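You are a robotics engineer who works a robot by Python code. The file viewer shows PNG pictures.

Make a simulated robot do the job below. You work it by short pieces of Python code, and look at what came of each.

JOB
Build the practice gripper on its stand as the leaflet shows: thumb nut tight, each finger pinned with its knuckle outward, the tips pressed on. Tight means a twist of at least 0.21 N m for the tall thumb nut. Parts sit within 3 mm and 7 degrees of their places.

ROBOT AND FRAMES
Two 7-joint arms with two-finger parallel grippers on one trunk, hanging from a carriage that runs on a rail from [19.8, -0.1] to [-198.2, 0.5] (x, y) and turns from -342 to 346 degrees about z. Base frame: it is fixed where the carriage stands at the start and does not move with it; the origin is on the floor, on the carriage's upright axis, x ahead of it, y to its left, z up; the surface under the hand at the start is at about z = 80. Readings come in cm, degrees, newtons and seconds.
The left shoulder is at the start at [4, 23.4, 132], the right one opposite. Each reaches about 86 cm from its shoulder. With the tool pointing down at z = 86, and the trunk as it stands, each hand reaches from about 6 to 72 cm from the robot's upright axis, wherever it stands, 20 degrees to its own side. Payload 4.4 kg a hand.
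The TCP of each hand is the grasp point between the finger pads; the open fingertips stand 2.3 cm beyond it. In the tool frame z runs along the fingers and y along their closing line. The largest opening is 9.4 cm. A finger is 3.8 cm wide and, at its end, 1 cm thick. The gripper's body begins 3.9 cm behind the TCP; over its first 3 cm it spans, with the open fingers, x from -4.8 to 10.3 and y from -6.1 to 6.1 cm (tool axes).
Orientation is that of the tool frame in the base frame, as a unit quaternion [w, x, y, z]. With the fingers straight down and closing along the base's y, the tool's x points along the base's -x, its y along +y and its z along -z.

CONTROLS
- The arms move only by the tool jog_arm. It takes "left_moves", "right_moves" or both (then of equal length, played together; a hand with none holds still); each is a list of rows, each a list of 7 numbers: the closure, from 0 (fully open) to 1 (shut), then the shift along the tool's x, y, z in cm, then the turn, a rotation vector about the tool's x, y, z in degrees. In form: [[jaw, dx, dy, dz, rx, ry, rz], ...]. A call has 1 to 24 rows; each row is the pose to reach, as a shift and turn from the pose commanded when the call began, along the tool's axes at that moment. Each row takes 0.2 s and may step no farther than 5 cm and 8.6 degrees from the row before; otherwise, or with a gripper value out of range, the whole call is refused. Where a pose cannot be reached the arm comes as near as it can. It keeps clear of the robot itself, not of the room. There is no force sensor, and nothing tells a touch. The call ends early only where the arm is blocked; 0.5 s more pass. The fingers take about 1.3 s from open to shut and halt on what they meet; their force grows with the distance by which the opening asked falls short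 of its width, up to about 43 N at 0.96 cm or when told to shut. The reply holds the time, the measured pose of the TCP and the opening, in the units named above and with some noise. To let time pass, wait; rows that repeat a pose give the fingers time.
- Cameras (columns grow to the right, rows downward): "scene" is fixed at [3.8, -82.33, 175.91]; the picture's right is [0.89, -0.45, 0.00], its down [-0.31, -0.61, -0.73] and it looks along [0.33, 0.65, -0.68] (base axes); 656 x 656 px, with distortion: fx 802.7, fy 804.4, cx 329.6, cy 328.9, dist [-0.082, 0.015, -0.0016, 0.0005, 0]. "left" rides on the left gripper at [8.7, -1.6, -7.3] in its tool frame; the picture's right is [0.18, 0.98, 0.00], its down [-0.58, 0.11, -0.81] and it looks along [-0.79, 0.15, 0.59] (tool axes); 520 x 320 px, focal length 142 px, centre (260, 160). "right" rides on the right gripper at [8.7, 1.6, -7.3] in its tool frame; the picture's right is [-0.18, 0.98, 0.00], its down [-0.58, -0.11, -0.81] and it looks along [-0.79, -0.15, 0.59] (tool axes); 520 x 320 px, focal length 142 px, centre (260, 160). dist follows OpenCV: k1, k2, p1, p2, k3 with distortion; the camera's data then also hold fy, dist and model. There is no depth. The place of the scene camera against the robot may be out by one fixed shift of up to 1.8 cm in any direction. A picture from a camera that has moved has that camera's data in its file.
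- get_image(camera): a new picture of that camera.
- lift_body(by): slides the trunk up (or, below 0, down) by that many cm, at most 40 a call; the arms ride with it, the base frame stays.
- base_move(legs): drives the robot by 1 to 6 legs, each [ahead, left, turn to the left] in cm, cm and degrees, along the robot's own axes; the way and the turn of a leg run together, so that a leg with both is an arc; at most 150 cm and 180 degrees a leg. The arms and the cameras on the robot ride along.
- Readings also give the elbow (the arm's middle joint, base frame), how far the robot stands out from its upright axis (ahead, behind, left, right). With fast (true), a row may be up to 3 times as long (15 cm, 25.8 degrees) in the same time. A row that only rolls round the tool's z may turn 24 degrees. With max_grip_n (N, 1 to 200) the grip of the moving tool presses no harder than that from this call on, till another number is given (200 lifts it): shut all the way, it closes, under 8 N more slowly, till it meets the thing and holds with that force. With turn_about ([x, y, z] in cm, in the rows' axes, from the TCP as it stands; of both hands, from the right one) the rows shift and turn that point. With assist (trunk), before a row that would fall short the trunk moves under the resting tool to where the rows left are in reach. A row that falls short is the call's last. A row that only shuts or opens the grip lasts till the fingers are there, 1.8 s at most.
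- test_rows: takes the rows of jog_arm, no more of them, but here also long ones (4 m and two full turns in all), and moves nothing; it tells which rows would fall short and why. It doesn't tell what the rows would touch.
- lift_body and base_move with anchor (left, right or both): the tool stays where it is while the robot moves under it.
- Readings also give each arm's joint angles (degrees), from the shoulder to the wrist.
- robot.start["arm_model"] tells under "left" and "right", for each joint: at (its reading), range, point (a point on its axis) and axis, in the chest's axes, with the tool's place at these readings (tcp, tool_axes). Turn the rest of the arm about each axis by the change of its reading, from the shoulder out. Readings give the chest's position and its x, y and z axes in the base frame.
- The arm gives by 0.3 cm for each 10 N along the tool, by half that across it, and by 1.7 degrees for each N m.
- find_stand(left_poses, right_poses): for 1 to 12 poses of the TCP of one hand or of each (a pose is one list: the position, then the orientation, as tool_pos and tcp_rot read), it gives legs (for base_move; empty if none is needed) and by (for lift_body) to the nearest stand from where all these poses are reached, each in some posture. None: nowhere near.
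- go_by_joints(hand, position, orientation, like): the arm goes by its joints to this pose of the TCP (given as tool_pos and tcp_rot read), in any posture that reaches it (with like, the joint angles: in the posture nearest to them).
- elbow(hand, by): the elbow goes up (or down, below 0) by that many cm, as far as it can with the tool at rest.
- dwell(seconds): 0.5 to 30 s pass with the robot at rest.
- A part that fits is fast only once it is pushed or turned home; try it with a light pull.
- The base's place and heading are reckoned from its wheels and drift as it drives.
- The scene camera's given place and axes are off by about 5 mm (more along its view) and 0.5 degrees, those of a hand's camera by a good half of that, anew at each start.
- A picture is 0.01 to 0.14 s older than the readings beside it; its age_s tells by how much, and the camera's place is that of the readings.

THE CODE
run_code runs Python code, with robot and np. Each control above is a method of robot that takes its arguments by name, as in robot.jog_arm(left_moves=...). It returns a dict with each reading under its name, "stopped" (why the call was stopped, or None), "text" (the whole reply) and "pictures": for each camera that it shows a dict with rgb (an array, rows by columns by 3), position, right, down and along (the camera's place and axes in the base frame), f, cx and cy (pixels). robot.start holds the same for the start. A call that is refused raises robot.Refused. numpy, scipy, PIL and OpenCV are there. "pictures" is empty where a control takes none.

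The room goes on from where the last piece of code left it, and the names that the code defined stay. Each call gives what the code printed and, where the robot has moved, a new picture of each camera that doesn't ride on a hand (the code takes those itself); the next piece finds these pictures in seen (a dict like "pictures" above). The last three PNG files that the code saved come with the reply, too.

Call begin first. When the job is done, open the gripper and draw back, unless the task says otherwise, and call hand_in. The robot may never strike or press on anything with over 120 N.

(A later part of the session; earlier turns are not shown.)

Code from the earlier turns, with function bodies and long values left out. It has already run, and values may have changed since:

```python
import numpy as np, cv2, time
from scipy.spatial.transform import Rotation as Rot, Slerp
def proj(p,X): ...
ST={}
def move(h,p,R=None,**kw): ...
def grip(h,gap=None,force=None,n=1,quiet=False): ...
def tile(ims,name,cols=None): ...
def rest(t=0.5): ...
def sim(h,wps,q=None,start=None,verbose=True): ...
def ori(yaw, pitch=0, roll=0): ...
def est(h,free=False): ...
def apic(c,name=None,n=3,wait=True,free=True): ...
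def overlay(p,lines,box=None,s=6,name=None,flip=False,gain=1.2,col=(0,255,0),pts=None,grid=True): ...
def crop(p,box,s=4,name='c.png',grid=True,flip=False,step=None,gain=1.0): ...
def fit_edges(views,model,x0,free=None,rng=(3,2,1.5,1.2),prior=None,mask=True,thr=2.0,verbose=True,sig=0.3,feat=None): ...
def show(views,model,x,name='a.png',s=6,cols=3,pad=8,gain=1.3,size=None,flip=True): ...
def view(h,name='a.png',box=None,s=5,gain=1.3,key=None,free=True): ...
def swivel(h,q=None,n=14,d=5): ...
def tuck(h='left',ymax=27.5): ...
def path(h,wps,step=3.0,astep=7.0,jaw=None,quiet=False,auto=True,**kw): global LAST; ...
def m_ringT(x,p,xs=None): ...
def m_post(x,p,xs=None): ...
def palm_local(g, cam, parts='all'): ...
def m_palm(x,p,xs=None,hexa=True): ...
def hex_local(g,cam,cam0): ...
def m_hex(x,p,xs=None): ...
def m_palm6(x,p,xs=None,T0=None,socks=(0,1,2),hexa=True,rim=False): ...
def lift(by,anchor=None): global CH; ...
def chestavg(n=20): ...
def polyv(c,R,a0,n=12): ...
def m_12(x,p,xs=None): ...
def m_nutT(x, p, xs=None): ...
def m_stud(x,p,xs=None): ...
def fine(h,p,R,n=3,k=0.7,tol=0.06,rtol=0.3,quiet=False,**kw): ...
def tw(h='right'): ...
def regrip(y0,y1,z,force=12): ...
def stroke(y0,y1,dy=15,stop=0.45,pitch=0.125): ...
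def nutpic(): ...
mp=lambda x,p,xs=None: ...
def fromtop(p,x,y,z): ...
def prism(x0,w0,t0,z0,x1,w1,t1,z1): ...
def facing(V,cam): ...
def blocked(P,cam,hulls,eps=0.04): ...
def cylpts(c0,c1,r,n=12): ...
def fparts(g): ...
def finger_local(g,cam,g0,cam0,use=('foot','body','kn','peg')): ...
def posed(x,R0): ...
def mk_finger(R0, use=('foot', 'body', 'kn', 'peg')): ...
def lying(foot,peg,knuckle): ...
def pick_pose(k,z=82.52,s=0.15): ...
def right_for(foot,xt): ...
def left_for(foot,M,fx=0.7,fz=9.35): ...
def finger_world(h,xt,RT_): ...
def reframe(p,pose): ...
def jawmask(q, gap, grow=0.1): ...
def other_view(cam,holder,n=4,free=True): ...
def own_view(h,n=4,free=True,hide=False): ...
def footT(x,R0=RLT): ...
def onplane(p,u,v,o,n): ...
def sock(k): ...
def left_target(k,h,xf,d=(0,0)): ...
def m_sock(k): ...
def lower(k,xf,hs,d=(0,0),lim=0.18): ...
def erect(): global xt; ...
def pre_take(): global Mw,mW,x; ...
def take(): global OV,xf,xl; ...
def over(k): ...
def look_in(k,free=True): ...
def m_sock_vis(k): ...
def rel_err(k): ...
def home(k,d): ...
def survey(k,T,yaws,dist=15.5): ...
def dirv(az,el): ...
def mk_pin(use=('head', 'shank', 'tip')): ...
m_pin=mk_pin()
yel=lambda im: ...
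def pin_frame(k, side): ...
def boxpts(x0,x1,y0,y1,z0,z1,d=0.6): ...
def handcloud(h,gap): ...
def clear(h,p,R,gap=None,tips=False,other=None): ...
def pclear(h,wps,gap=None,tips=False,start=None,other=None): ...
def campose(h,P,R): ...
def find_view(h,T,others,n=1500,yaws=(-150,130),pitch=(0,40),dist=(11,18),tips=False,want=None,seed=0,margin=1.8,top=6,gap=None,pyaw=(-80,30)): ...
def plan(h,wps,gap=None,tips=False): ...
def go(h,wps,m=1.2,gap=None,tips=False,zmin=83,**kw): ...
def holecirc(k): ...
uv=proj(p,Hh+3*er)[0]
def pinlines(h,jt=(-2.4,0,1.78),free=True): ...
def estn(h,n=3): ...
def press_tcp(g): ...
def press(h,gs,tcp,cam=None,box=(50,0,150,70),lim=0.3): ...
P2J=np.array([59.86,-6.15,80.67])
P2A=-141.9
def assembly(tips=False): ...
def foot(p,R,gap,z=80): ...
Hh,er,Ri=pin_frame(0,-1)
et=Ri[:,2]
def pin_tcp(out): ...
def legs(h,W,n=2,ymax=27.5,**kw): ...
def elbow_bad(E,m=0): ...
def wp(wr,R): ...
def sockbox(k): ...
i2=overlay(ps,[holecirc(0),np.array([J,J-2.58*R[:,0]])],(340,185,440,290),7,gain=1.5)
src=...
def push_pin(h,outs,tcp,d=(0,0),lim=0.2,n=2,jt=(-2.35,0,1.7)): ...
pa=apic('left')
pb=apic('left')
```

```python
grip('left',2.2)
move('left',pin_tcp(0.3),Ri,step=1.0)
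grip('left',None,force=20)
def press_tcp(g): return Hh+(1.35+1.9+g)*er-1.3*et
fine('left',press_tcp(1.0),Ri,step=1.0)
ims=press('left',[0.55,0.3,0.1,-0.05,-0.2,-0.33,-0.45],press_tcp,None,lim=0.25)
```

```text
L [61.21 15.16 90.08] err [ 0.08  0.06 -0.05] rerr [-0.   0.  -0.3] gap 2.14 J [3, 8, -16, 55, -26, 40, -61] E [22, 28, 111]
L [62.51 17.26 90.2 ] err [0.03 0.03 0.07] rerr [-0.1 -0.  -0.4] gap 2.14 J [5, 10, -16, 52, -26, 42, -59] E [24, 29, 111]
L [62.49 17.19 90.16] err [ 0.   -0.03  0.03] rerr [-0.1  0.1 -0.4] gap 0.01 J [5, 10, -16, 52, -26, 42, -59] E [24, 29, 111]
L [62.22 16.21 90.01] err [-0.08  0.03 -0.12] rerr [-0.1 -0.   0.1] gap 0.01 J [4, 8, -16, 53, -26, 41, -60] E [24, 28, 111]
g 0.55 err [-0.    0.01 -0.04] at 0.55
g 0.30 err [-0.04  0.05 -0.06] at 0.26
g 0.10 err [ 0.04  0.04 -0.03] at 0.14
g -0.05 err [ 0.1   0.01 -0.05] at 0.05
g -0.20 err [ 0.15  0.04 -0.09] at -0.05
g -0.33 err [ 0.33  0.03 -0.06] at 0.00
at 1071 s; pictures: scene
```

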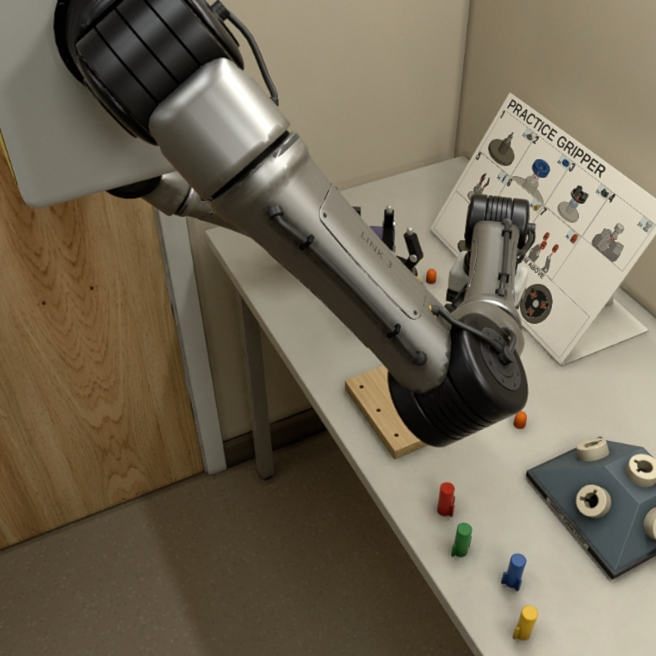

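```python
PINNED=[2,0]
move('left',press_tcp(0.6),Ri,step=0.5,quiet=True)
move('left',press_tcp(2.5)+[0,0,0.5],Ri,step=1.5)
grip('left',6.0,quiet=True)
w=[(press_tcp(1.8)-5*et+[0,0,2],Ri)]
plan('left',w)
legs('left',w,n=2,ymax=31)
pl=apic('left',n=4)
def pin_outline(k,p,g=0):
    H_,e_,_=pin_frame(k,1); az=np.degrees(np.arctan2(-e_[1],-e_[0]))
    return mk_pin(('head',))([*(H_+g*e_),az,0],p)
i1=overlay(pl,sockbox(0)+pin_outline(0,pl),None,9,gain=1.8); i1.save('a.png')
```

```text
L [63.07 17.41 90.48] err [-0.03 -0.04 -0.15] rerr [-0.1 -0.1 -0.2] gap 0.01 J [5, 10, -16, 52, -26, 42, -59] E [24, 29, 111]
sim left maxerr 0.00 elbow y 30.4 31.8 zmin 111.1 end q [ -4.  14. -16.  66. -25.  38. -56.] elbow [ 19.  32. 111.]
path left {'asm': 2.1, 'other': 28.3, 'leaf': 14.8, 'z': 85.0, 'ymax': 35.5}
  forearm 11.9 36.3 j6 39 j7 57
L [58.4  19.44 92.09] err [-0.11 -0.09 -0.04] rerr [-0.1  0.  -0.1] gap 5.97 J [-4, 14, -16, 66, -25, 38, -56] E [19, 32, 111]
at 1076 s; pictures: scene, a.png
```

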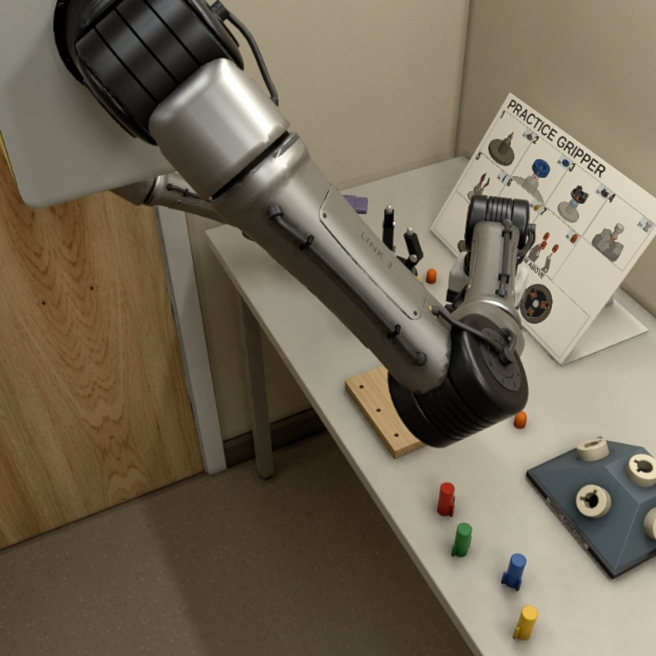

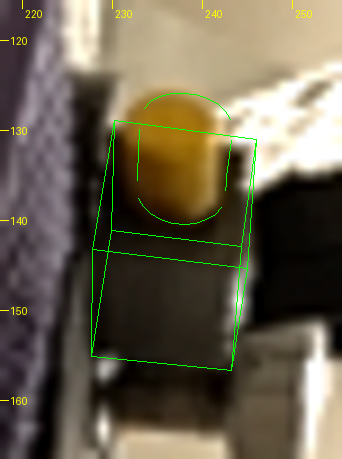

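```python
grip('left',0.6,quiet=True)
W3=[wp((46,28,96),ori(-12,92,-90)),wp((47,27,99),ori(6,92,-88)),wp((47,26,102),ori(6,68,-75)),wp((46,25,106),ori(6,40,-55)),(np.array([48,22,94.]),ori(0,12,-50))]
r=plan('left',W3)
s=sim('left',W3,verbose=False); print([o[0][4:].round(0).tolist() for o in s[::2]])
```

```text
sim left maxerr 0.00 elbow y 19.8 30.8 zmin 110.4 end q [-14.  -6.   3. 108.  -4. -81. -54.] elbow [ 12.  20. 111.]
path left {'asm': 4.5, 'other': 28.9, 'leaf': 19.4, 'z': 87.0, 'ymax': 38.9}
  forearm 12.8 30.3 j6 81 j7 71
[[-24.0, 33.0, -59.0], [-22.0, 26.0, -64.0], [-21.0, 20.0, -69.0], [-19.0, 10.0, -68.0], [-15.0, -5.0, -62.0], [-10.0, -20.0, -59.0], [-6.0, -34.0, -56.0], [-2.0, -47.0, -54.0], [-3.0, -62.0, -54.0], [-4.0, -75.0, -54.0]]
at 1079 s; pictures: scene
```

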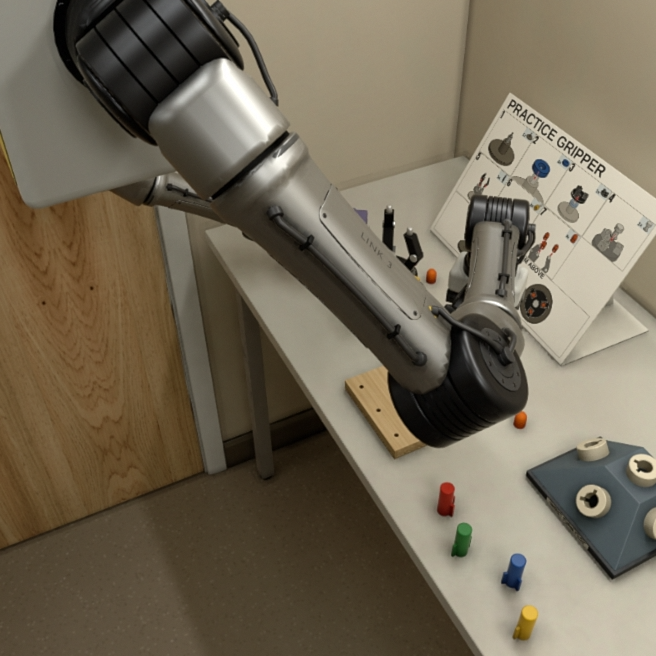

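```python
legs('left',W3,n=1,ymax=32)
g2=np.r_[(P2J+0.8*dirv(P2A,0))[:2],82.42]; R2=ori(P2A+180)
grip('right',2.8,quiet=True)
w=[(np.array([58,-14,90.]),R2),(g2+[0,-0.5,3.5],R2)]
go('right',w,zmin=82.5)
pa=apic('right')
x=fit_edges([pa],m_pin,[*P2J,P2A,0],free=[0,1,3],rng=(3,2,1.5,1.2))
ims=show([pa],m_pin,x,None,s=8,pad=25,gain=1.6)
tile(ims,'a.png')
```

```text
L [61.73 24.61 96.52] err [-0.1  -0.03 -0.04] rerr [-0.2  0.2 -0.2] gap 0.76 J [-7, 7, -2, 76, -22, 26, -63] E [17, 28, 111]
L [62.97 28.72 99.56] err [-0.13  0.03 -0.01] rerr [ 0.1 -0.1 -0.1] gap 0.76 J [-6, -4, 12, 82, -21, 18, -71] E [17, 21, 111]
L [61.91 27.49 95.83] err [-0.03 -0.08 -0.1 ] rerr [-0.2 -0.1 -0.1] gap 0.76 J [-9, 1, 2, 89, -13, -12, -59] E [16, 24, 110]
L [56.42 26.03 93.52] err [ 0.07 -0.06 -0.07] rerr [-0.  -0.2 -0.2] gap 0.76 J [-11, -2, 4, 98, -2, -47, -53] E [14, 23, 111]
L [48.   22.   93.95] err [ 0.   -0.   -0.05] rerr [0.1 0.1 0.2] gap 0.76 J [-14, -5, 2, 108, -4, -81, -53] E [12, 20, 111]
sim right maxerr 0.00 elbow y -41.1 -27.6 zmin 116.5 end q [ 31.  11. -66.  60.  35. -68.  10.] elbow [ 38. -28. 116.]
path right {'asm': 1.8, 'other': 19.3, 'leaf': 14.5, 'z': 83.6, 'ymax': 0.6}
  forearm 5.0 20.3 j6 83 j7 12
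R [59.07 -7.16 85.95] err [-0.16 -0.02  0.03] rerr [-0.1  0.2 -0.1] gap 2.8 J [30, 11, -65, 61, 34, -69, 9] E [38, -27, 116]
fit [  59.81   -6.2    80.67 -142.75    0.  ] sd [0.02 0.01 0.46] medpx 0.22 n 47
at 1088 s; pictures: scene, a.png
```

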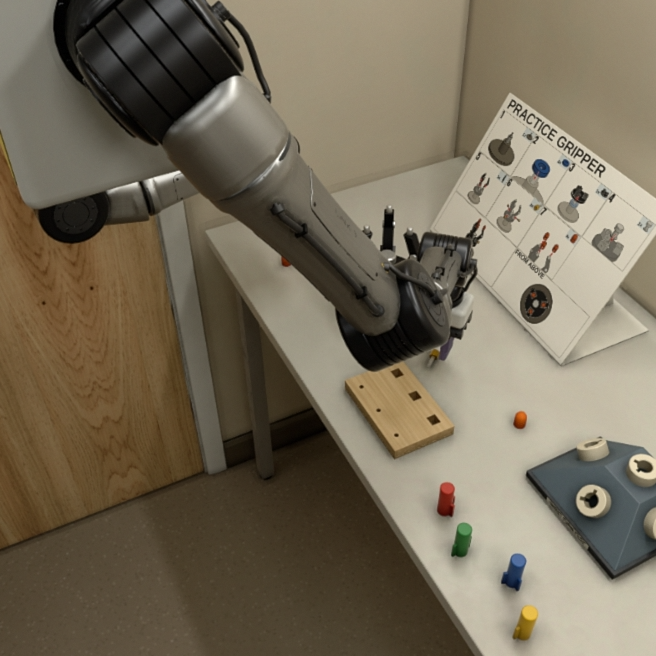

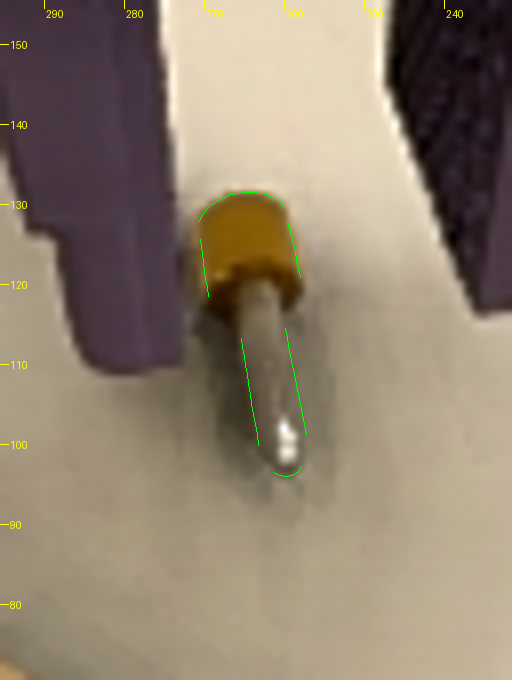

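```python
P2J=np.array([59.83,-6.18,80.67]); P2A=-142.4
g2=np.r_[(P2J+0.8*dirv(P2A,0))[:2],82.42]; R2=ori(P2A+180)
print(clear('right',g2,R2))
grip('right',2.6,quiet=True)
fine('right',g2+[0,0,1.6],R2)
move('right',g2+[0,0,0.6],R2,step=0.7)
move('right',g2+[0,0,0.05],R2,step=0.5)
grip('right',None,force=15)
rest(); Pg,Rg=est('right'); JT=Rg.T@(P2J-Pg); print('J in tool',JT)
move('right',g2+[0,-0.5,3.0],R2,step=1.0)
LJ=np.array([61,-14.,80.67]); LA=-50
RL=ori(LA+180); lay=LJ-RL@JT; gp=np.r_[(LJ-2.42*dirv(LA,0))[:2],82.42]
print(lay,clear('right',lay,RL,gap=2.6),clear('right',gp,ori(LA),gap=2.6))
w=[(np.array([60,-13,86.]),ori(60)),(lay+[0,0,2],RL)]
r=plan('right',w)
```

```text
{'asm': 1.6, 'other': 19.5, 'leaf': 12.6, 'z': 80.1, 'ymax': 1.1}
R [59.23 -6.71 84.02] err [ 0.03 -0.04 -0.  ] rerr [ 0.   0.3 -0.1] gap 2.66 J [30, 8, -65, 54, 34, -65, 8] E [38, -25, 116]
R [59.2  -6.74 82.87] err [ 0.01 -0.07 -0.15] rerr [ 0.   0.4 -0.1] gap 2.66 J [30, 6, -65, 50, 34, -63, 6] E [38, -25, 116]
R [59.22 -6.72 82.35] err [ 0.03 -0.05 -0.12] rerr [ 0.   0.3 -0.2] gap 2.66 J [30, 6, -65, 48, 34, -62, 6] E [38, -25, 116]
R [59.22 -6.72 82.35] err [ 0.03 -0.05 -0.12] rerr [ 0.   0.3 -0.2] gap 1.29 J [30, 6, -65, 48, 34, -62, 6] E [38, -25, 116]
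J in tool [-0.82  0.06  1.67]
R [59.27 -7.27 85.33] err [ 0.08 -0.1  -0.09] rerr [-0.   0.3 -0.1] gap 1.28 J [30, 10, -64, 58, 34, -68, 9] E [38, -27, 116]
[ 61.57 -14.59  82.34] {'asm': 9.3, 'other': 27.5, 'leaf': 10.4, 'z': 80.0, 'ymax': -7.0} {'asm': 4.6, 'other': 19.3, 'leaf': 12.2, 'z': 80.1, 'ymax': -1.4}
sim right maxerr 0.02 elbow y -32.2 -28.5 zmin 116.5 end q [ 39.  18. -83.  55.  52. -57. -84.] elbow [ 42. -32. 120.]
path right {'asm': 3.8, 'other': 20.5, 'leaf': 11.5, 'z': 82.0, 'ymax': -1.4}
  forearm 6.3 21.6 j6 68 j7 84
at 1096 s; pictures: scene
```

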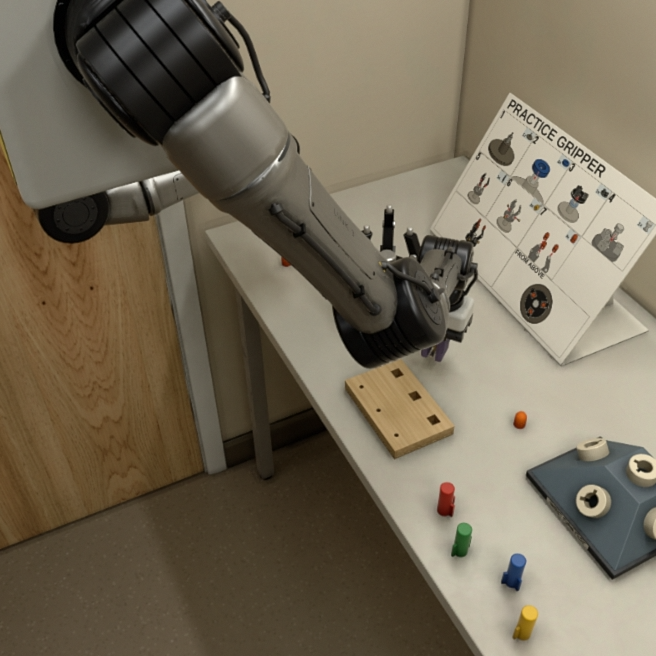

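```python
go('right',w,zmin=81.5)
fine('right',lay+[0,0,1.0],RL)
move('right',lay+[0,0,0.35],RL,step=0.5)
move('right',lay+[0,0,0.04],RL,step=0.5)
grip('right',1.6); grip('right',2.2); rest(1.5)
move('right',lay+[0,0,3.5],RL,step=0.8)
grip('right',2.8,quiet=True)
pa=apic('right')
x=fit_edges([pa],m_pin,[*LJ,LA,0],free=[0,1,3],rng=(3,2,1.5,1.2))
go('right',[(np.array([60,-14,87.]),ori(70)),(np.array([60,-14,87.]),ori(10)),(gp+[0,0,3.5],ori(LA))],zmin=82.5)
pb=apic('right')
x=fit_edges([pa,pb],m_pin,x,free=[0,1,2,3],rng=(2,1.5,1.2))
ims=show([pa,pb],m_pin,x,None,s=8,pad=25,gain=1.6)
tile(ims,'a.png')
```

```text
sim right maxerr 0.02 elbow y -32.2 -28.5 zmin 116.5 end q [ 39.  18. -83.  55.  52. -57. -84.] elbow [ 42. -32. 120.]
path right {'asm': 3.8, 'other': 20.5, 'leaf': 11.5, 'z': 82.0, 'ymax': -1.4}
  forearm 6.3 21.6 j6 68 j7 84
R [ 61.63 -14.59  84.34] err [ 0.06 -0.   -0.  ] rerr [ 0.1  0.1 -0. ] gap 1.28 J [40, 18, -84, 55, 53, -56, -84] E [42, -32, 120]
R [ 61.56 -14.54  83.4 ] err [-0.01  0.05  0.05] rerr [-0.  -0.2  0.1] gap 1.28 J [39, 16, -84, 52, 53, -55, -85] E [42, -31, 120]
R [ 61.54 -14.53  82.74] err [-0.03  0.06  0.05] rerr [ 0.1 -0.1  0.1] gap 1.28 J [39, 16, -84, 50, 53, -54, -86] E [42, -31, 120]
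R [ 61.56 -14.52  82.44] err [-0.01  0.07  0.06] rerr [-0.  -0.1  0.1] gap 1.28 J [39, 15, -84, 49, 53, -54, -86] E [42, -30, 119]
R [ 61.47 -14.53  82.49] err [-0.1   0.06  0.1 ] rerr [ 0.1 -0.1 -0.3] gap 1.59 J [39, 15, -84, 49, 53, -54, -86] E [42, -30, 119]
R [ 61.47 -14.59  82.47] err [-0.09  0.    0.08] rerr [ 0.1 -0.1 -0.4] gap 2.17 J [39, 15, -84, 49, 53, -54, -86] E [42, -30, 119]
R [ 61.54 -14.56  85.95] err [-0.03  0.03  0.11] rerr [ 0.1 -0.2 -0.3] gap 2.17 J [40, 20, -83, 60, 52, -59, -81] E [42, -33, 121]
fit [ 61.03 -14.05  80.67 -46.83   0.  ] sd [0.02 0.02 0.47] medpx 0.21 n 47
sim right maxerr 0.02 elbow y -33.8 -27.8 zmin 113.7 end q [ 20.  10. -42.  64.  22. -74.  83.] elbow [ 33. -28. 114.]
path right {'asm': 4.9, 'other': 18.7, 'leaf': 12.8, 'z': 83.6, 'ymax': -1.4}
  forearm 9.9 24.7 j6 74 j7 83
R [ 59.36 -11.96  86.09] err [-0.08  0.19  0.17] rerr [ 0.2  0.2 -0.4] gap 2.78 J [20, 10, -43, 64, 22, -74, 84] E [33, -28, 114]
fit [ 60.98 -14.13  80.71 -51.24   0.  ] sd [0.01 0.01 0.01 0.38] medpx 0.22 n 101
at 1116 s; pictures: scene, a.png
```

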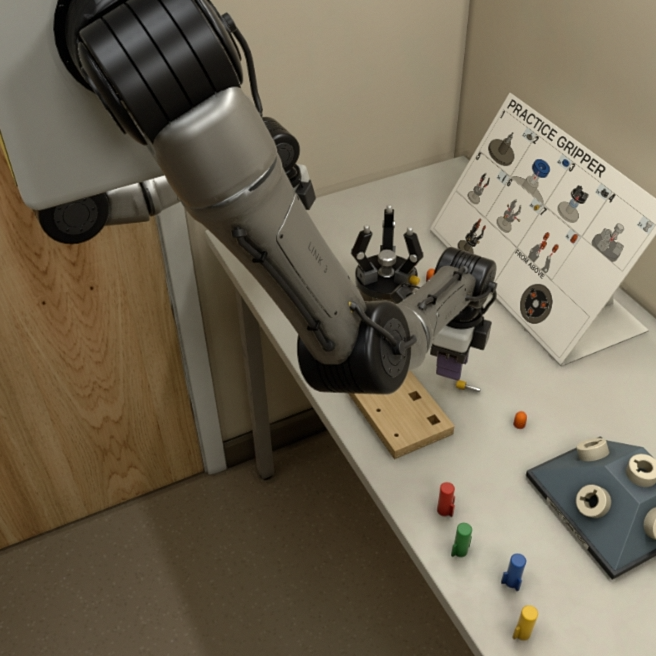

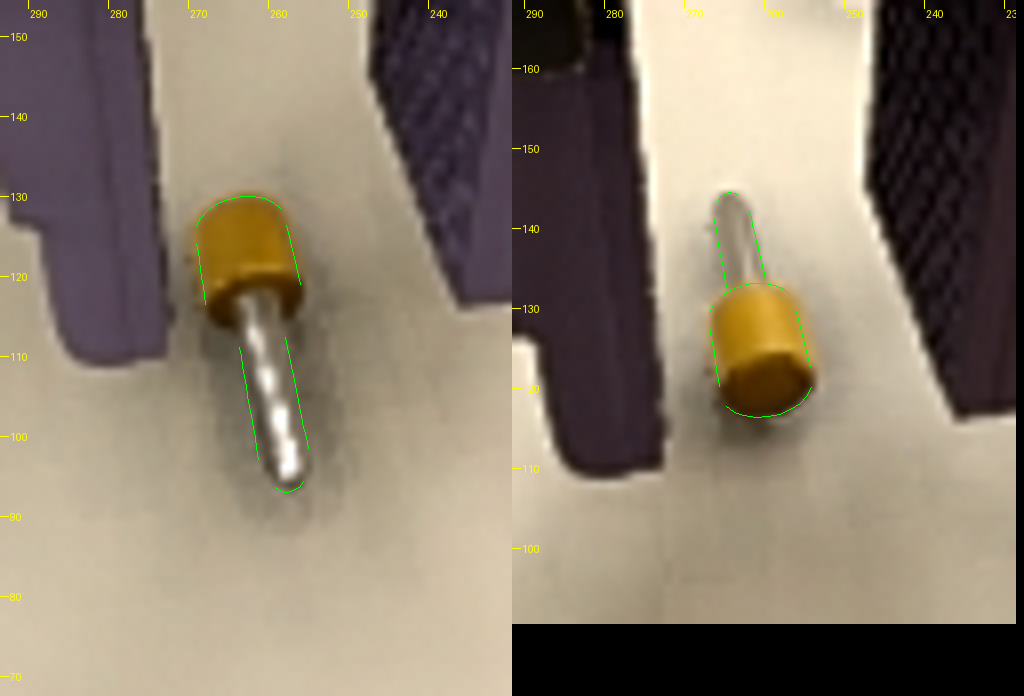

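```python
LJ=np.array([60.99,-14.1,80.67]); LA=-50.5
gp=np.r_[(LJ-2.42*dirv(LA,0))[:2],82.42]; RG=ori(LA)
grip('right',2.6,quiet=True)
fine('right',gp+[0,0,1.6],RG)
move('right',gp+[0,0,0.6],RG,step=0.7)
move('right',gp+[0,0,0.03],RG,step=0.5)
grip('right',None,force=25)
Pg,Rg=estn('right'); JT=Rg.T@(LJ-Pg); print('J in tool',JT)
move('right',gp+[0,0,4],RG,step=1.0)
Hh,er,Ri=pin_frame(1,-1); et=Ri[:,2]
def pin_tcp(out): return Hh+(-JT[0]+2.58+out)*er-JT[2]*Ri[:,2]
W=[(np.array([52,-10,92.]),ori(-2.4)),(np.array([47,-3,95.]),ori(87.6,45,-90)),(pin_tcp(3.5)+[0,-2,3],ori(87.6,80,-90)),(pin_tcp(3),Ri),(pin_tcp(-2.2),Ri)]
r=plan('right',W)
s=sim('right',W,verbose=False); print([o[0].round(0).tolist()+o[2].round(0).tolist() for o in s[::2]])
```

```text
R [ 59.49 -12.24  83.98] err [ 0.04 -0.01 -0.04] rerr [-0.  -0.3  0.4] gap 2.8 J [21, 9, -43, 58, 21, -70, 82] E [34, -27, 114]
R [ 59.47 -12.23  83.06] err [0.02 0.01 0.04] rerr [-0.  -0.3  0.3] gap 2.8 J [21, 8, -43, 56, 21, -68, 82] E [34, -26, 114]
R [ 59.45 -12.27  82.5 ] err [ 0.   -0.03  0.05] rerr [-0.1 -0.3  0.3] gap 2.77 J [22, 7, -43, 54, 21, -67, 81] E [34, -26, 114]
R [ 59.45 -12.27  82.5 ] err [-0.   -0.04  0.05] rerr [-0.1 -0.3  0.3] gap 1.25 J [22, 7, -43, 54, 21, -67, 81] E [34, -26, 114]
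J in tool [-2.39  0.    1.83]
R [ 59.45 -12.18  86.43] err [-0.    0.05  0.01] rerr [-0.  -0.3  0.3] gap 1.25 J [20, 10, -42, 66, 21, -75, 83] E [33, -28, 114]
sim right maxerr 0.01 elbow y -36.8 -21.3 zmin 110.5 end q [ 12.  -1. -34.  43. 117. -65. -40.] elbow [ 28. -21. 112.]
path right {'asm': 0.5, 'other': 7.8, 'leaf': 16.4, 'z': 84.0, 'ymax': 8.9}
  forearm 8.9 19.7 j6 84 j7 79
[[19.0, 12.0, -44.0, 70.0, 22.0, -77.0, 79.0, 32.0, -29.0, 114.0], [18.0, 15.0, -48.0, 77.0, 24.0, -80.0, 71.0, 31.0, -31.0, 114.0], [18.0, 18.0, -52.0, 84.0, 25.0, -82.0, 62.0, 31.0, -33.0, 114.0], [18.0, 21.0, -56.0, 90.0, 27.0, -84.0, 54.0, 31.0, -34.0, 114.0], [14.0, 23.0, -53.0, 95.0, 33.0, -76.0, 51.0, 29.0, -35.0, 114.0], [11.0, 24.0, -50.0, 97.0, 41.0, -66.0, 46.0, 26.0, -36.0, 114.0], [7.0, 24.0, -48.0, 98.0, 51.0, -57.0, 39.0, 25.0, -37.0, 113.0], [5.0, 23.0, -47.0, 94.0, 65.0, -47.0, 26.0, 23.0, -36.0, 113.0], [3.0, 19.0, -46.0, 86.0, 87.0, -43.0, 3.0, 22.0, -33.0, 112.0], [1.0, 11.0, -41.0, 75.0, 105.0, -49.0, -20.0, 21.0, -29.0, 111.0], [4.0, 2.0, -35.0, 55.0, 116.0, -62.0, -39.0, 23.0, -23.0, 111.0], [12.0, -1.0, -34.0, 43.0, 117.0, -65.0, -40.0, 28.0, -21.0, 112.0]]
at 1125 s; pictures: scene
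```

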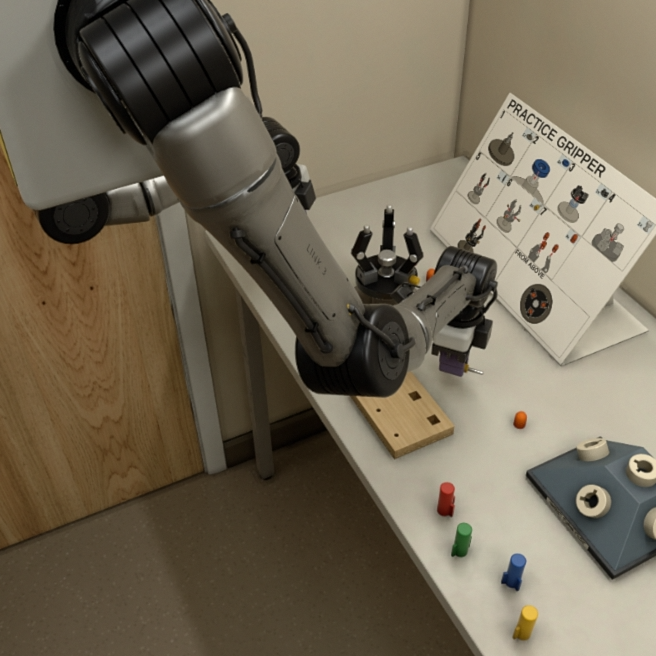

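```python
go('right',W[:4],m=1.5)
fine('right',pin_tcp(3),Ri)
T=np.array([Hh+0.1*er,Hh+1.5*er,Hh+3*er])
VL=find_view('left',T,[(pin_tcp(-2.58),Ri),(pin_tcp(0),Ri),(pin_tcp(3),Ri)],n=12000,yaws=(-130,30),pitch=(0,50),pyaw=(-70,40),dist=(9,16),gap=0.7,top=10,margin=2.0)
```

```text
sim right maxerr 0.01 elbow y -36.8 -23.1 zmin 110.5 end q [  4.   2. -35.  55. 116. -62. -39.] elbow [ 23. -23. 111.]
path right {'asm': 3.5, 'other': 7.8, 'leaf': 16.4, 'z': 84.0, 'ymax': 8.9}
  forearm 9.9 19.7 j6 84 j7 79
R [45.69  6.71 90.12] err [ 0.02  0.19 -0.01] rerr [-0.1  0.1  0.3] gap 1.25 J [4, 2, -34, 54, 115, -62, -39] E [23, -23, 111]
R [45.71  6.56 90.17] err [0.04 0.04 0.04] rerr [0.1 0.1 0.1] gap 1.25 J [4, 2, -34, 54, 115, -62, -39] E [24, -23, 111]
129 candidates
0 d 12.6 [54.02 16.66 90.55] (-58, 32, 76) dir [-0.63  0.6   0.5 ] uv [173.  47.] q [ -2. -17.  21.  91.  17. -77.  -8.] E [ 19.  14. 112.]
1 d 13.1 [51.74 14.17 92.11] (-44, 36, 69) dir [-0.8   0.28  0.53] uv [220.  80.] q [-11. -17.  13.  99.  20. -67.   1.] E [ 14.  13. 112.]
2 d 13.1 [50.67 15.65 90.5 ] (-31, 45, 59) dir [-0.91  0.31  0.26] uv [189.  74.] q [-16. -17.  15.  97.  30. -51.  -7.] E [ 11.  13. 112.]
3 d 13.1 [53.06 15.9  90.75] (-51, 34, 63) dir [-0.73  0.55  0.4 ] uv [181.  76.] q [ -6. -17.  18.  93.  19. -72. -15.] E [ 17.  13. 112.]
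4 d 13.1 [52.92 16.45 94.52] (-7, 25, 23) dir [-0.73  0.35  0.59] uv [164.  40.] q [-12. -17.   6. 104.  -8. -66.   5.] E [ 14.  13. 112.]
5 d 13.2 [54.92 15.14 93.92] (-44, 49, 31) dir [-0.64  0.72  0.27] uv [193.  50.] q [ -8. -17.  19.  96.  35. -65. -47.] E [ 16.  13. 112.]
6 d 13.5 [52.22 16.84 93.6 ] (-28, 22, 55) dir [-0.68  0.33  0.65] uv [178.  38.] q [-10. -17.  10. 102.   0. -73.  11.] E [ 15.  13. 112.]
7 d 13.6 [50.97 18.29 90.3 ] (-39, 27, 69) dir [-0.76  0.47  0.44] uv [135.  48.] q [-10. -17.  17.  97.  11. -70.   5.] E [ 15.  13. 112.]
8 d 13.6 [54.47 17.21 88.42] (-69, 37, 74) dir [-0.57  0.78  0.27] uv [145.  67.] q [  2. -16.  27.  82.  22. -81. -26.] E [ 22.  14. 112.]
9 d 13.6 [52.95 17.35 90.47] (-65, 33, 90) dir [-0.61  0.59  0.54] uv [177.  44.] q [ -2. -17.  24.  90.  19. -82.  -3.] E [ 20.  14. 112.]
at 1132 s; pictures: scene
```

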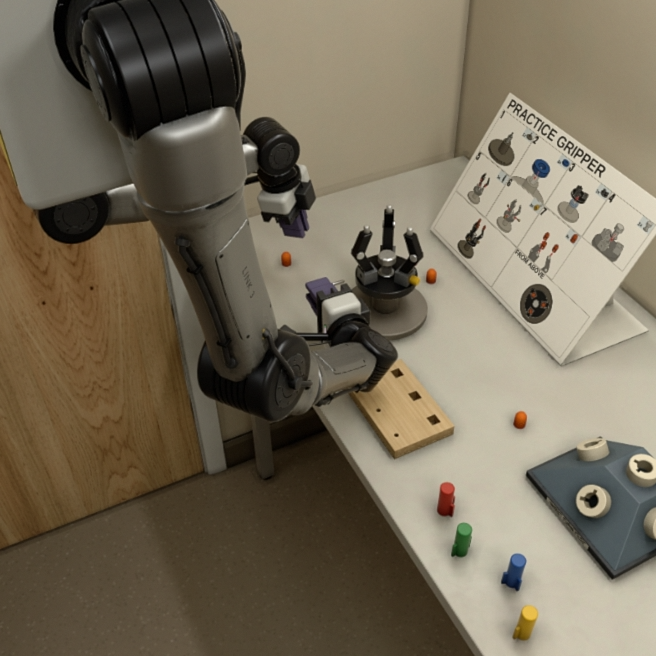

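```python
v=VL[5]
go('left',[(v[0]+[-2,3,1],v[1]),v],m=1.5)
fine('right',pin_tcp(0.6),Ri,step=1.0)
pl=apic('left',n=4)
P,R=estn('right',2); J=P+R@JT; a=-R[:,0]
L=[holecirc(1)]+m_pin([*J,np.degrees(np.arctan2(a[1],a[0])),np.degrees(np.arcsin(a[2]))],pl)+[np.array([J,J+3.2*a])]
uv=proj(pl,Hh); box=(uv[0]-45,uv[1]-35,uv[0]+75,uv[1]+35)
i1=overlay(pl,L,box,8,gain=1.8); i2=crop(pl,[int(round(b)) for b in box],8,None,gain=1.8)
tile([i1,i2],'a.png',1)
```

```text
sim left maxerr 0.00 elbow y 13.1 19.8 zmin 111.0 end q [ -8. -18.  19.  96.  34. -66. -47.] elbow [ 16.  13. 112.]
path left {'asm': 2.9, 'other': 5.1, 'leaf': 23.5, 'z': 90.0, 'ymax': 33.8}
  forearm 11.6 13.7 j6 80 j7 52
L [54.85 15.08 93.83] err [-0.08 -0.06 -0.09] rerr [0.  0.1 0. ] gap 0.76 J [-10, -10, 10, 96, 38, -60, -39] E [15, 18, 111]
R [48.08  6.36 90.19] err [ 0.01 -0.07  0.06] rerr [0.  0.1 0.1] gap 1.25 J [7, 0, -33, 50, 115, -64, -39] E [25, -22, 111]
Traceback (most recent call last):
  File "code167", line 7, in <module>
    uv=proj(pl,Hh); box=(uv[0]-45,uv[1]-35,uv[0]+75,uv[1]+35)
                                  ~~^^^
IndexError: index 1 is out of bounds for axis 0 with size 1
at 1139 s; pictures: scene
```

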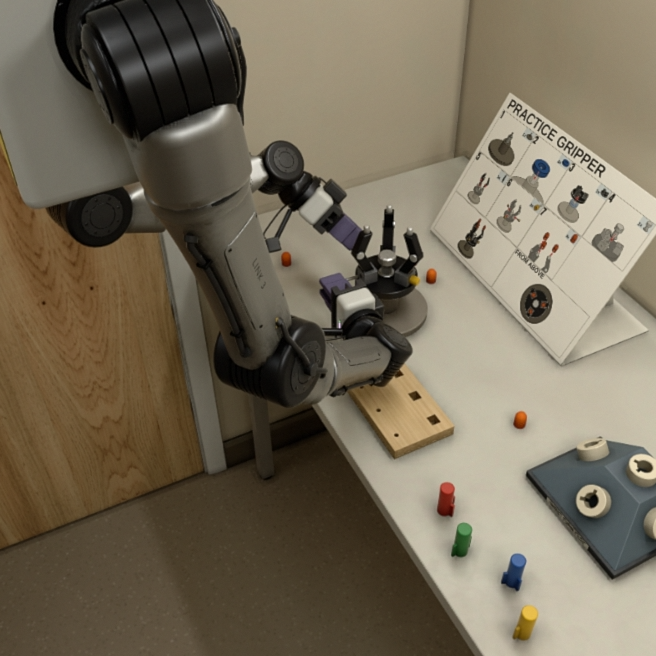

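```python
uv=proj(pl,Hh)[0]; BOX=[int(round(b)) for b in (uv[0]-75,uv[1]-35,uv[0]+45,uv[1]+35)]
i1=overlay(pl,L,BOX,8,gain=1.8,flip=True); i2=crop(pl,BOX,8,None,gain=1.8,flip=True)
tile([i1,i2],'a.png',1)
```

```text
at 1139 s; pictures: a.png
```

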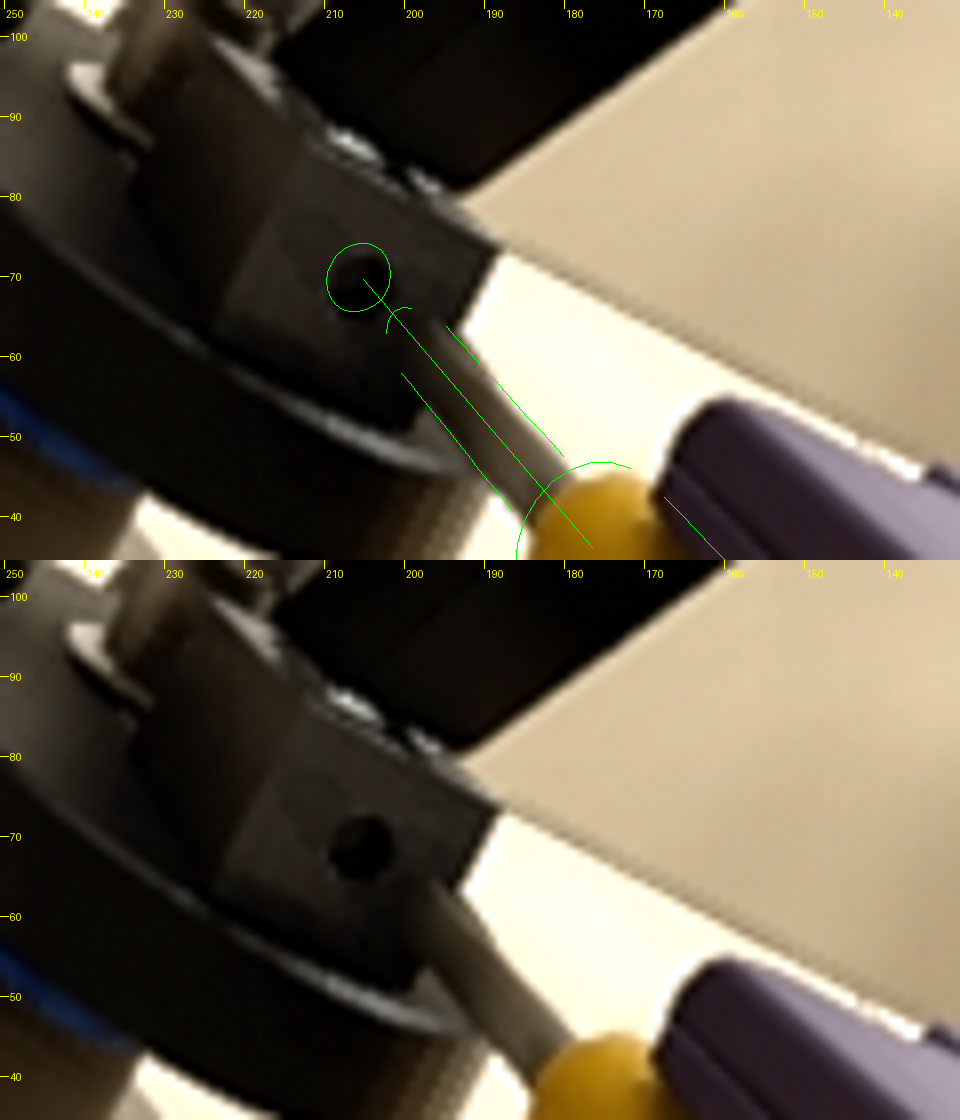

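```python
res=push_pin('right',[0.3,0.05,-0.15,-0.4,-0.7],pin_tcp,d=(0,-0.05),lim=0.2,n=2,jt=JT)
pl=apic('left')
i1=crop(pl,BOX,8,None,gain=1.8,flip=True)
if res is None:
    res=push_pin('right',[-1.0,-1.3,-1.6,-1.9,-2.15],pin_tcp,d=(0,-0.05),lim=0.2,n=2,jt=JT)
pl=apic('left')
i2=crop(pl,BOX,8,None,gain=1.8,flip=True)
tile([i1,i2],'a.png',1)
```

```text
out 0.30 err r,t,z [-0.07 -0.13  0.06] rerr [0.1 0.1 0.1] head at [ 2.81 -0.12  0.01] tip [ 0.23 -0.12  0.  ] gap 1.25
out 0.05 err r,t,z [-0.02 -0.1   0.04] rerr [0.  0.1 0.1] head at [ 2.61 -0.1  -0.02] tip [ 0.03 -0.1  -0.02] gap 1.25
out -0.15 err r,t,z [-0.06 -0.03  0.07] rerr [-0.   0.1  0.1] head at [ 2.37 -0.03  0.02] tip [-0.21 -0.03  0.02] gap 1.25
out -0.40 err r,t,z [-0.06 -0.09  0.06] rerr [0.  0.1 0.1] head at [ 2.12 -0.09  0.01] tip [-0.46 -0.09  0.  ] gap 1.25
out -0.70 err r,t,z [-0.07  0.04  0.09] rerr [-0.   0.1  0.1] head at [1.82 0.04 0.04] tip [-0.76  0.05  0.04] gap 1.25
out -1.00 err r,t,z [-0.09  0.    0.1 ] rerr [0.  0.1 0.1] head at [1.49 0.01 0.05] tip [-1.09  0.01  0.04] gap 1.25
out -1.30 err r,t,z [-0.11 -0.06  0.03] rerr [0.  0.1 0.1] head at [ 1.17 -0.06 -0.03] tip [-1.41 -0.05 -0.03] gap 1.25
out -1.60 err r,t,z [-0.14 -0.09  0.06] rerr [0.1 0.1 0.1] head at [ 0.84 -0.09  0.01] tip [-1.74 -0.08  0.01] gap 1.25
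out -1.90 err r,t,z [-0.02 -0.    0.06] rerr [0.  0.1 0.1] head at [0.66 0.   0.01] tip [-1.92  0.01  0.  ] gap 1.25
out -2.15 err r,t,z [-0.03 -0.03  0.03] rerr [0.  0.1 0.1] head at [ 0.4  -0.03 -0.02] tip [-2.18 -0.03 -0.03] gap 1.25
at 1155 s; pictures: scene, a.png
```

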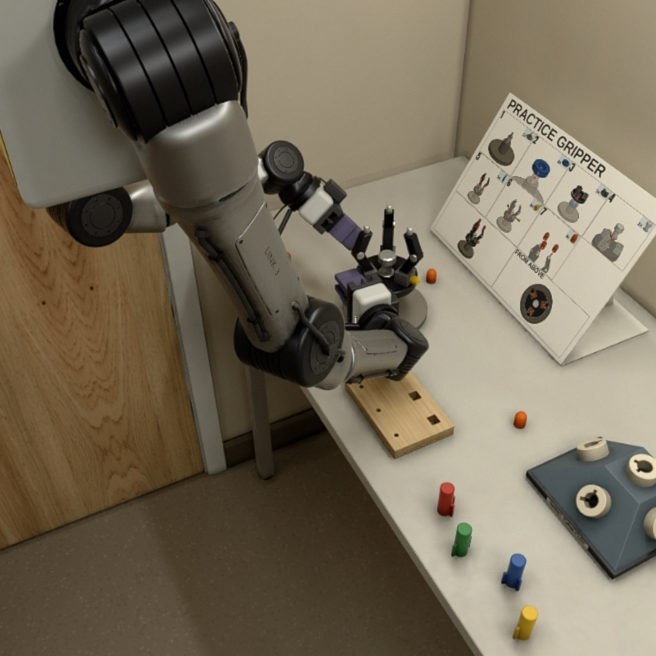

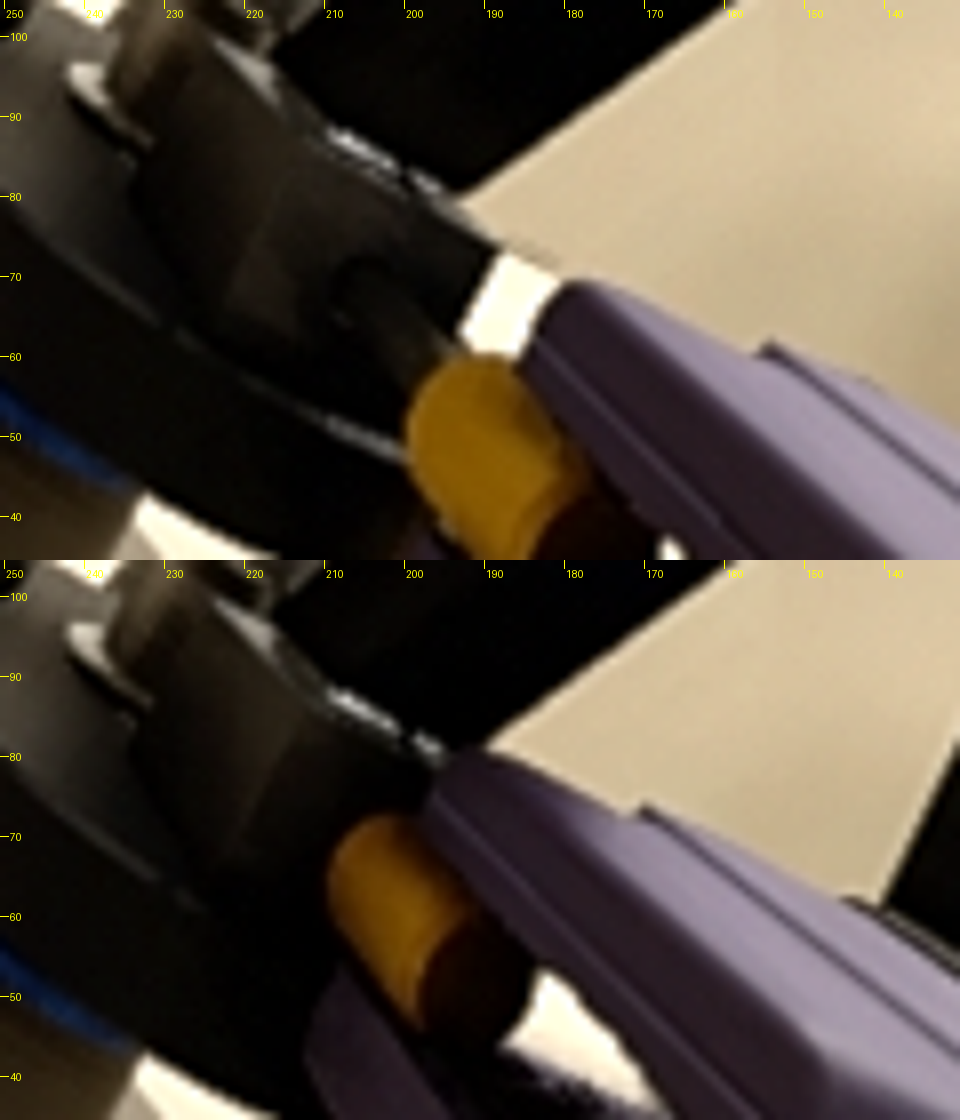

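```python
grip('right',2.2)
move('right',pin_tcp(0.3),Ri,step=1.0)
grip('right',None,force=20)
def press_tcp(g): return Hh+(1.35+1.9+g)*er-1.3*et
print(clear('right',press_tcp(-0.3),Ri))
fine('right',press_tcp(1.0),Ri,step=1.0)
ims=press('right',[0.55,0.3,0.1,-0.05,-0.2,-0.33,-0.45],press_tcp,None,lim=0.25)
move('right',press_tcp(0.6),Ri,step=0.5,quiet=True)
move('right',press_tcp(3),Ri,step=1.5)
PINNED=[0,1,2]
pl=apic('left')
overlay(pl,[holecirc(1)]+pin_outline(1,pl),BOX,8,'a.png',gain=1.8,flip=True)
```

```text
R [50.81  6.27 90.1 ] err [-0.   -0.04  0.02] rerr [-0.3 -0.3  0.1] gap 2.13 J [12, -1, -32, 43, 115, -66, -40] E [28, -21, 112]
R [48.4   6.39 90.26] err [ 0.03 -0.02  0.13] rerr [-0.2 -0.4  0.1] gap 2.13 J [8, 1, -34, 49, 116, -64, -39] E [26, -22, 111]
R [48.33  6.35 90.18] err [-0.03 -0.06  0.05] rerr [-0.2 -0.3 -0.5] gap 0.02 J [8, 1, -34, 49, 116, -63, -40] E [25, -22, 111]
{'asm': 0.7, 'other': 4.0, 'leaf': 20.6, 'z': 84.0, 'ymax': 9.2}
R [49.51  6.92 90.09] err [ 0.1   0.02 -0.04] rerr [-0.   0.   0.1] gap 0.02 J [10, -1, -33, 45, 116, -65, -40] E [27, -21, 112]
g 0.55 err [-0.03 -0.05  0.01] at 0.52
g 0.30 err [-0.04 -0.02 -0.07] at 0.26
g 0.10 err [-0.01 -0.1  -0.11] at 0.09
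g -0.05 err [ 0.03 -0.07 -0.12] at -0.02
g -0.20 err [ 0.13 -0.08 -0.12] at -0.07
g -0.33 err [ 0.21 -0.01 -0.05] at -0.12
g -0.45 err [ 0.3   0.04 -0.07] at -0.15
R [47.51  6.96 90.09] err [ 0.1  -0.03 -0.04] rerr [-0.   0.1  0.1] gap 0.02 J [7, 0, -33, 50, 114, -64, -39] E [25, -22, 111]
at 1177 s; pictures: scene, a.png
```

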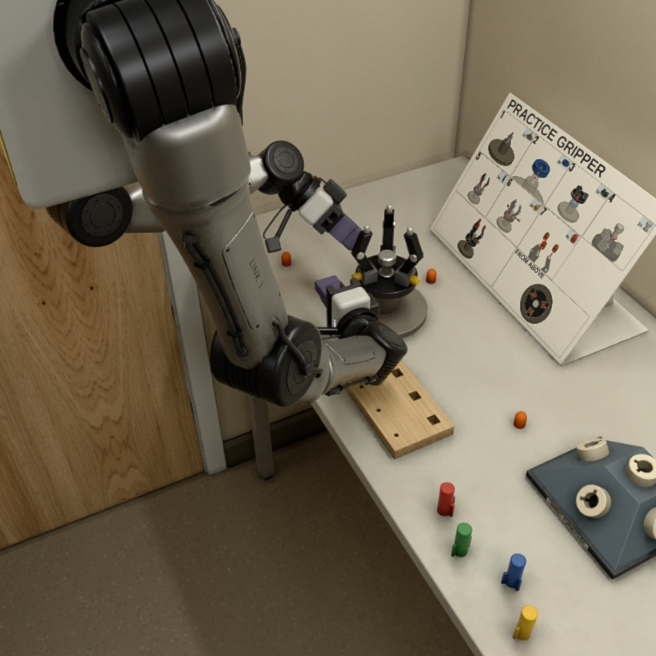

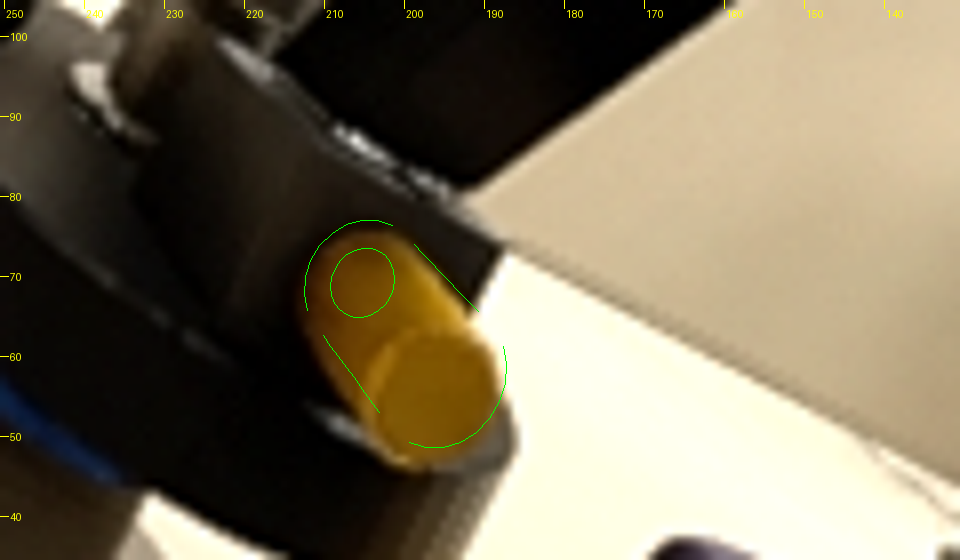

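```python
TB=np.array([64.4,-24.3,80.])
Wb=[(press_tcp(4)+[0,-3,3],ori(87.6,80,-90)),(np.array([47,-4,95.]),ori(87.6,45,-90)),(np.array([54,-14,93.]),ori(-2.4)),(TB+[-1.5,0,7.5],ori(0))]
go('right',Wb,m=1.5)
grip('right',5.0,quiet=True)
pa=apic('right',n=4)
uv=proj(pa,TB+[0,0,1.2])[0]; print(uv)
crop(pa,[int(uv[0]-30),int(uv[1]-30),int(uv[0]+30),int(uv[1]+30)],12,'a.png',flip=True,gain=1.2)
```

```text
sim right maxerr 0.02 elbow y -39.3 -25.1 zmin 110.8 end q [ 30.  26. -58.  63.  43. -66.  31.] elbow [ 37. -38. 119.]
path right {'asm': 3.3, 'other': 5.2, 'leaf': 14.7, 'z': 85.2, 'ymax': 8.4}
  forearm 12.0 17.3 j6 81 j7 54
R [ 62.97 -24.19  87.34] err [ 0.07  0.11 -0.16] rerr [ 0.2 -0.1 -0.3] gap 0.02 J [30, 26, -56, 63, 43, -67, 31] E [37, -37, 118]
[260.37 116.65]
at 1184 s; pictures: scene, a.png
```

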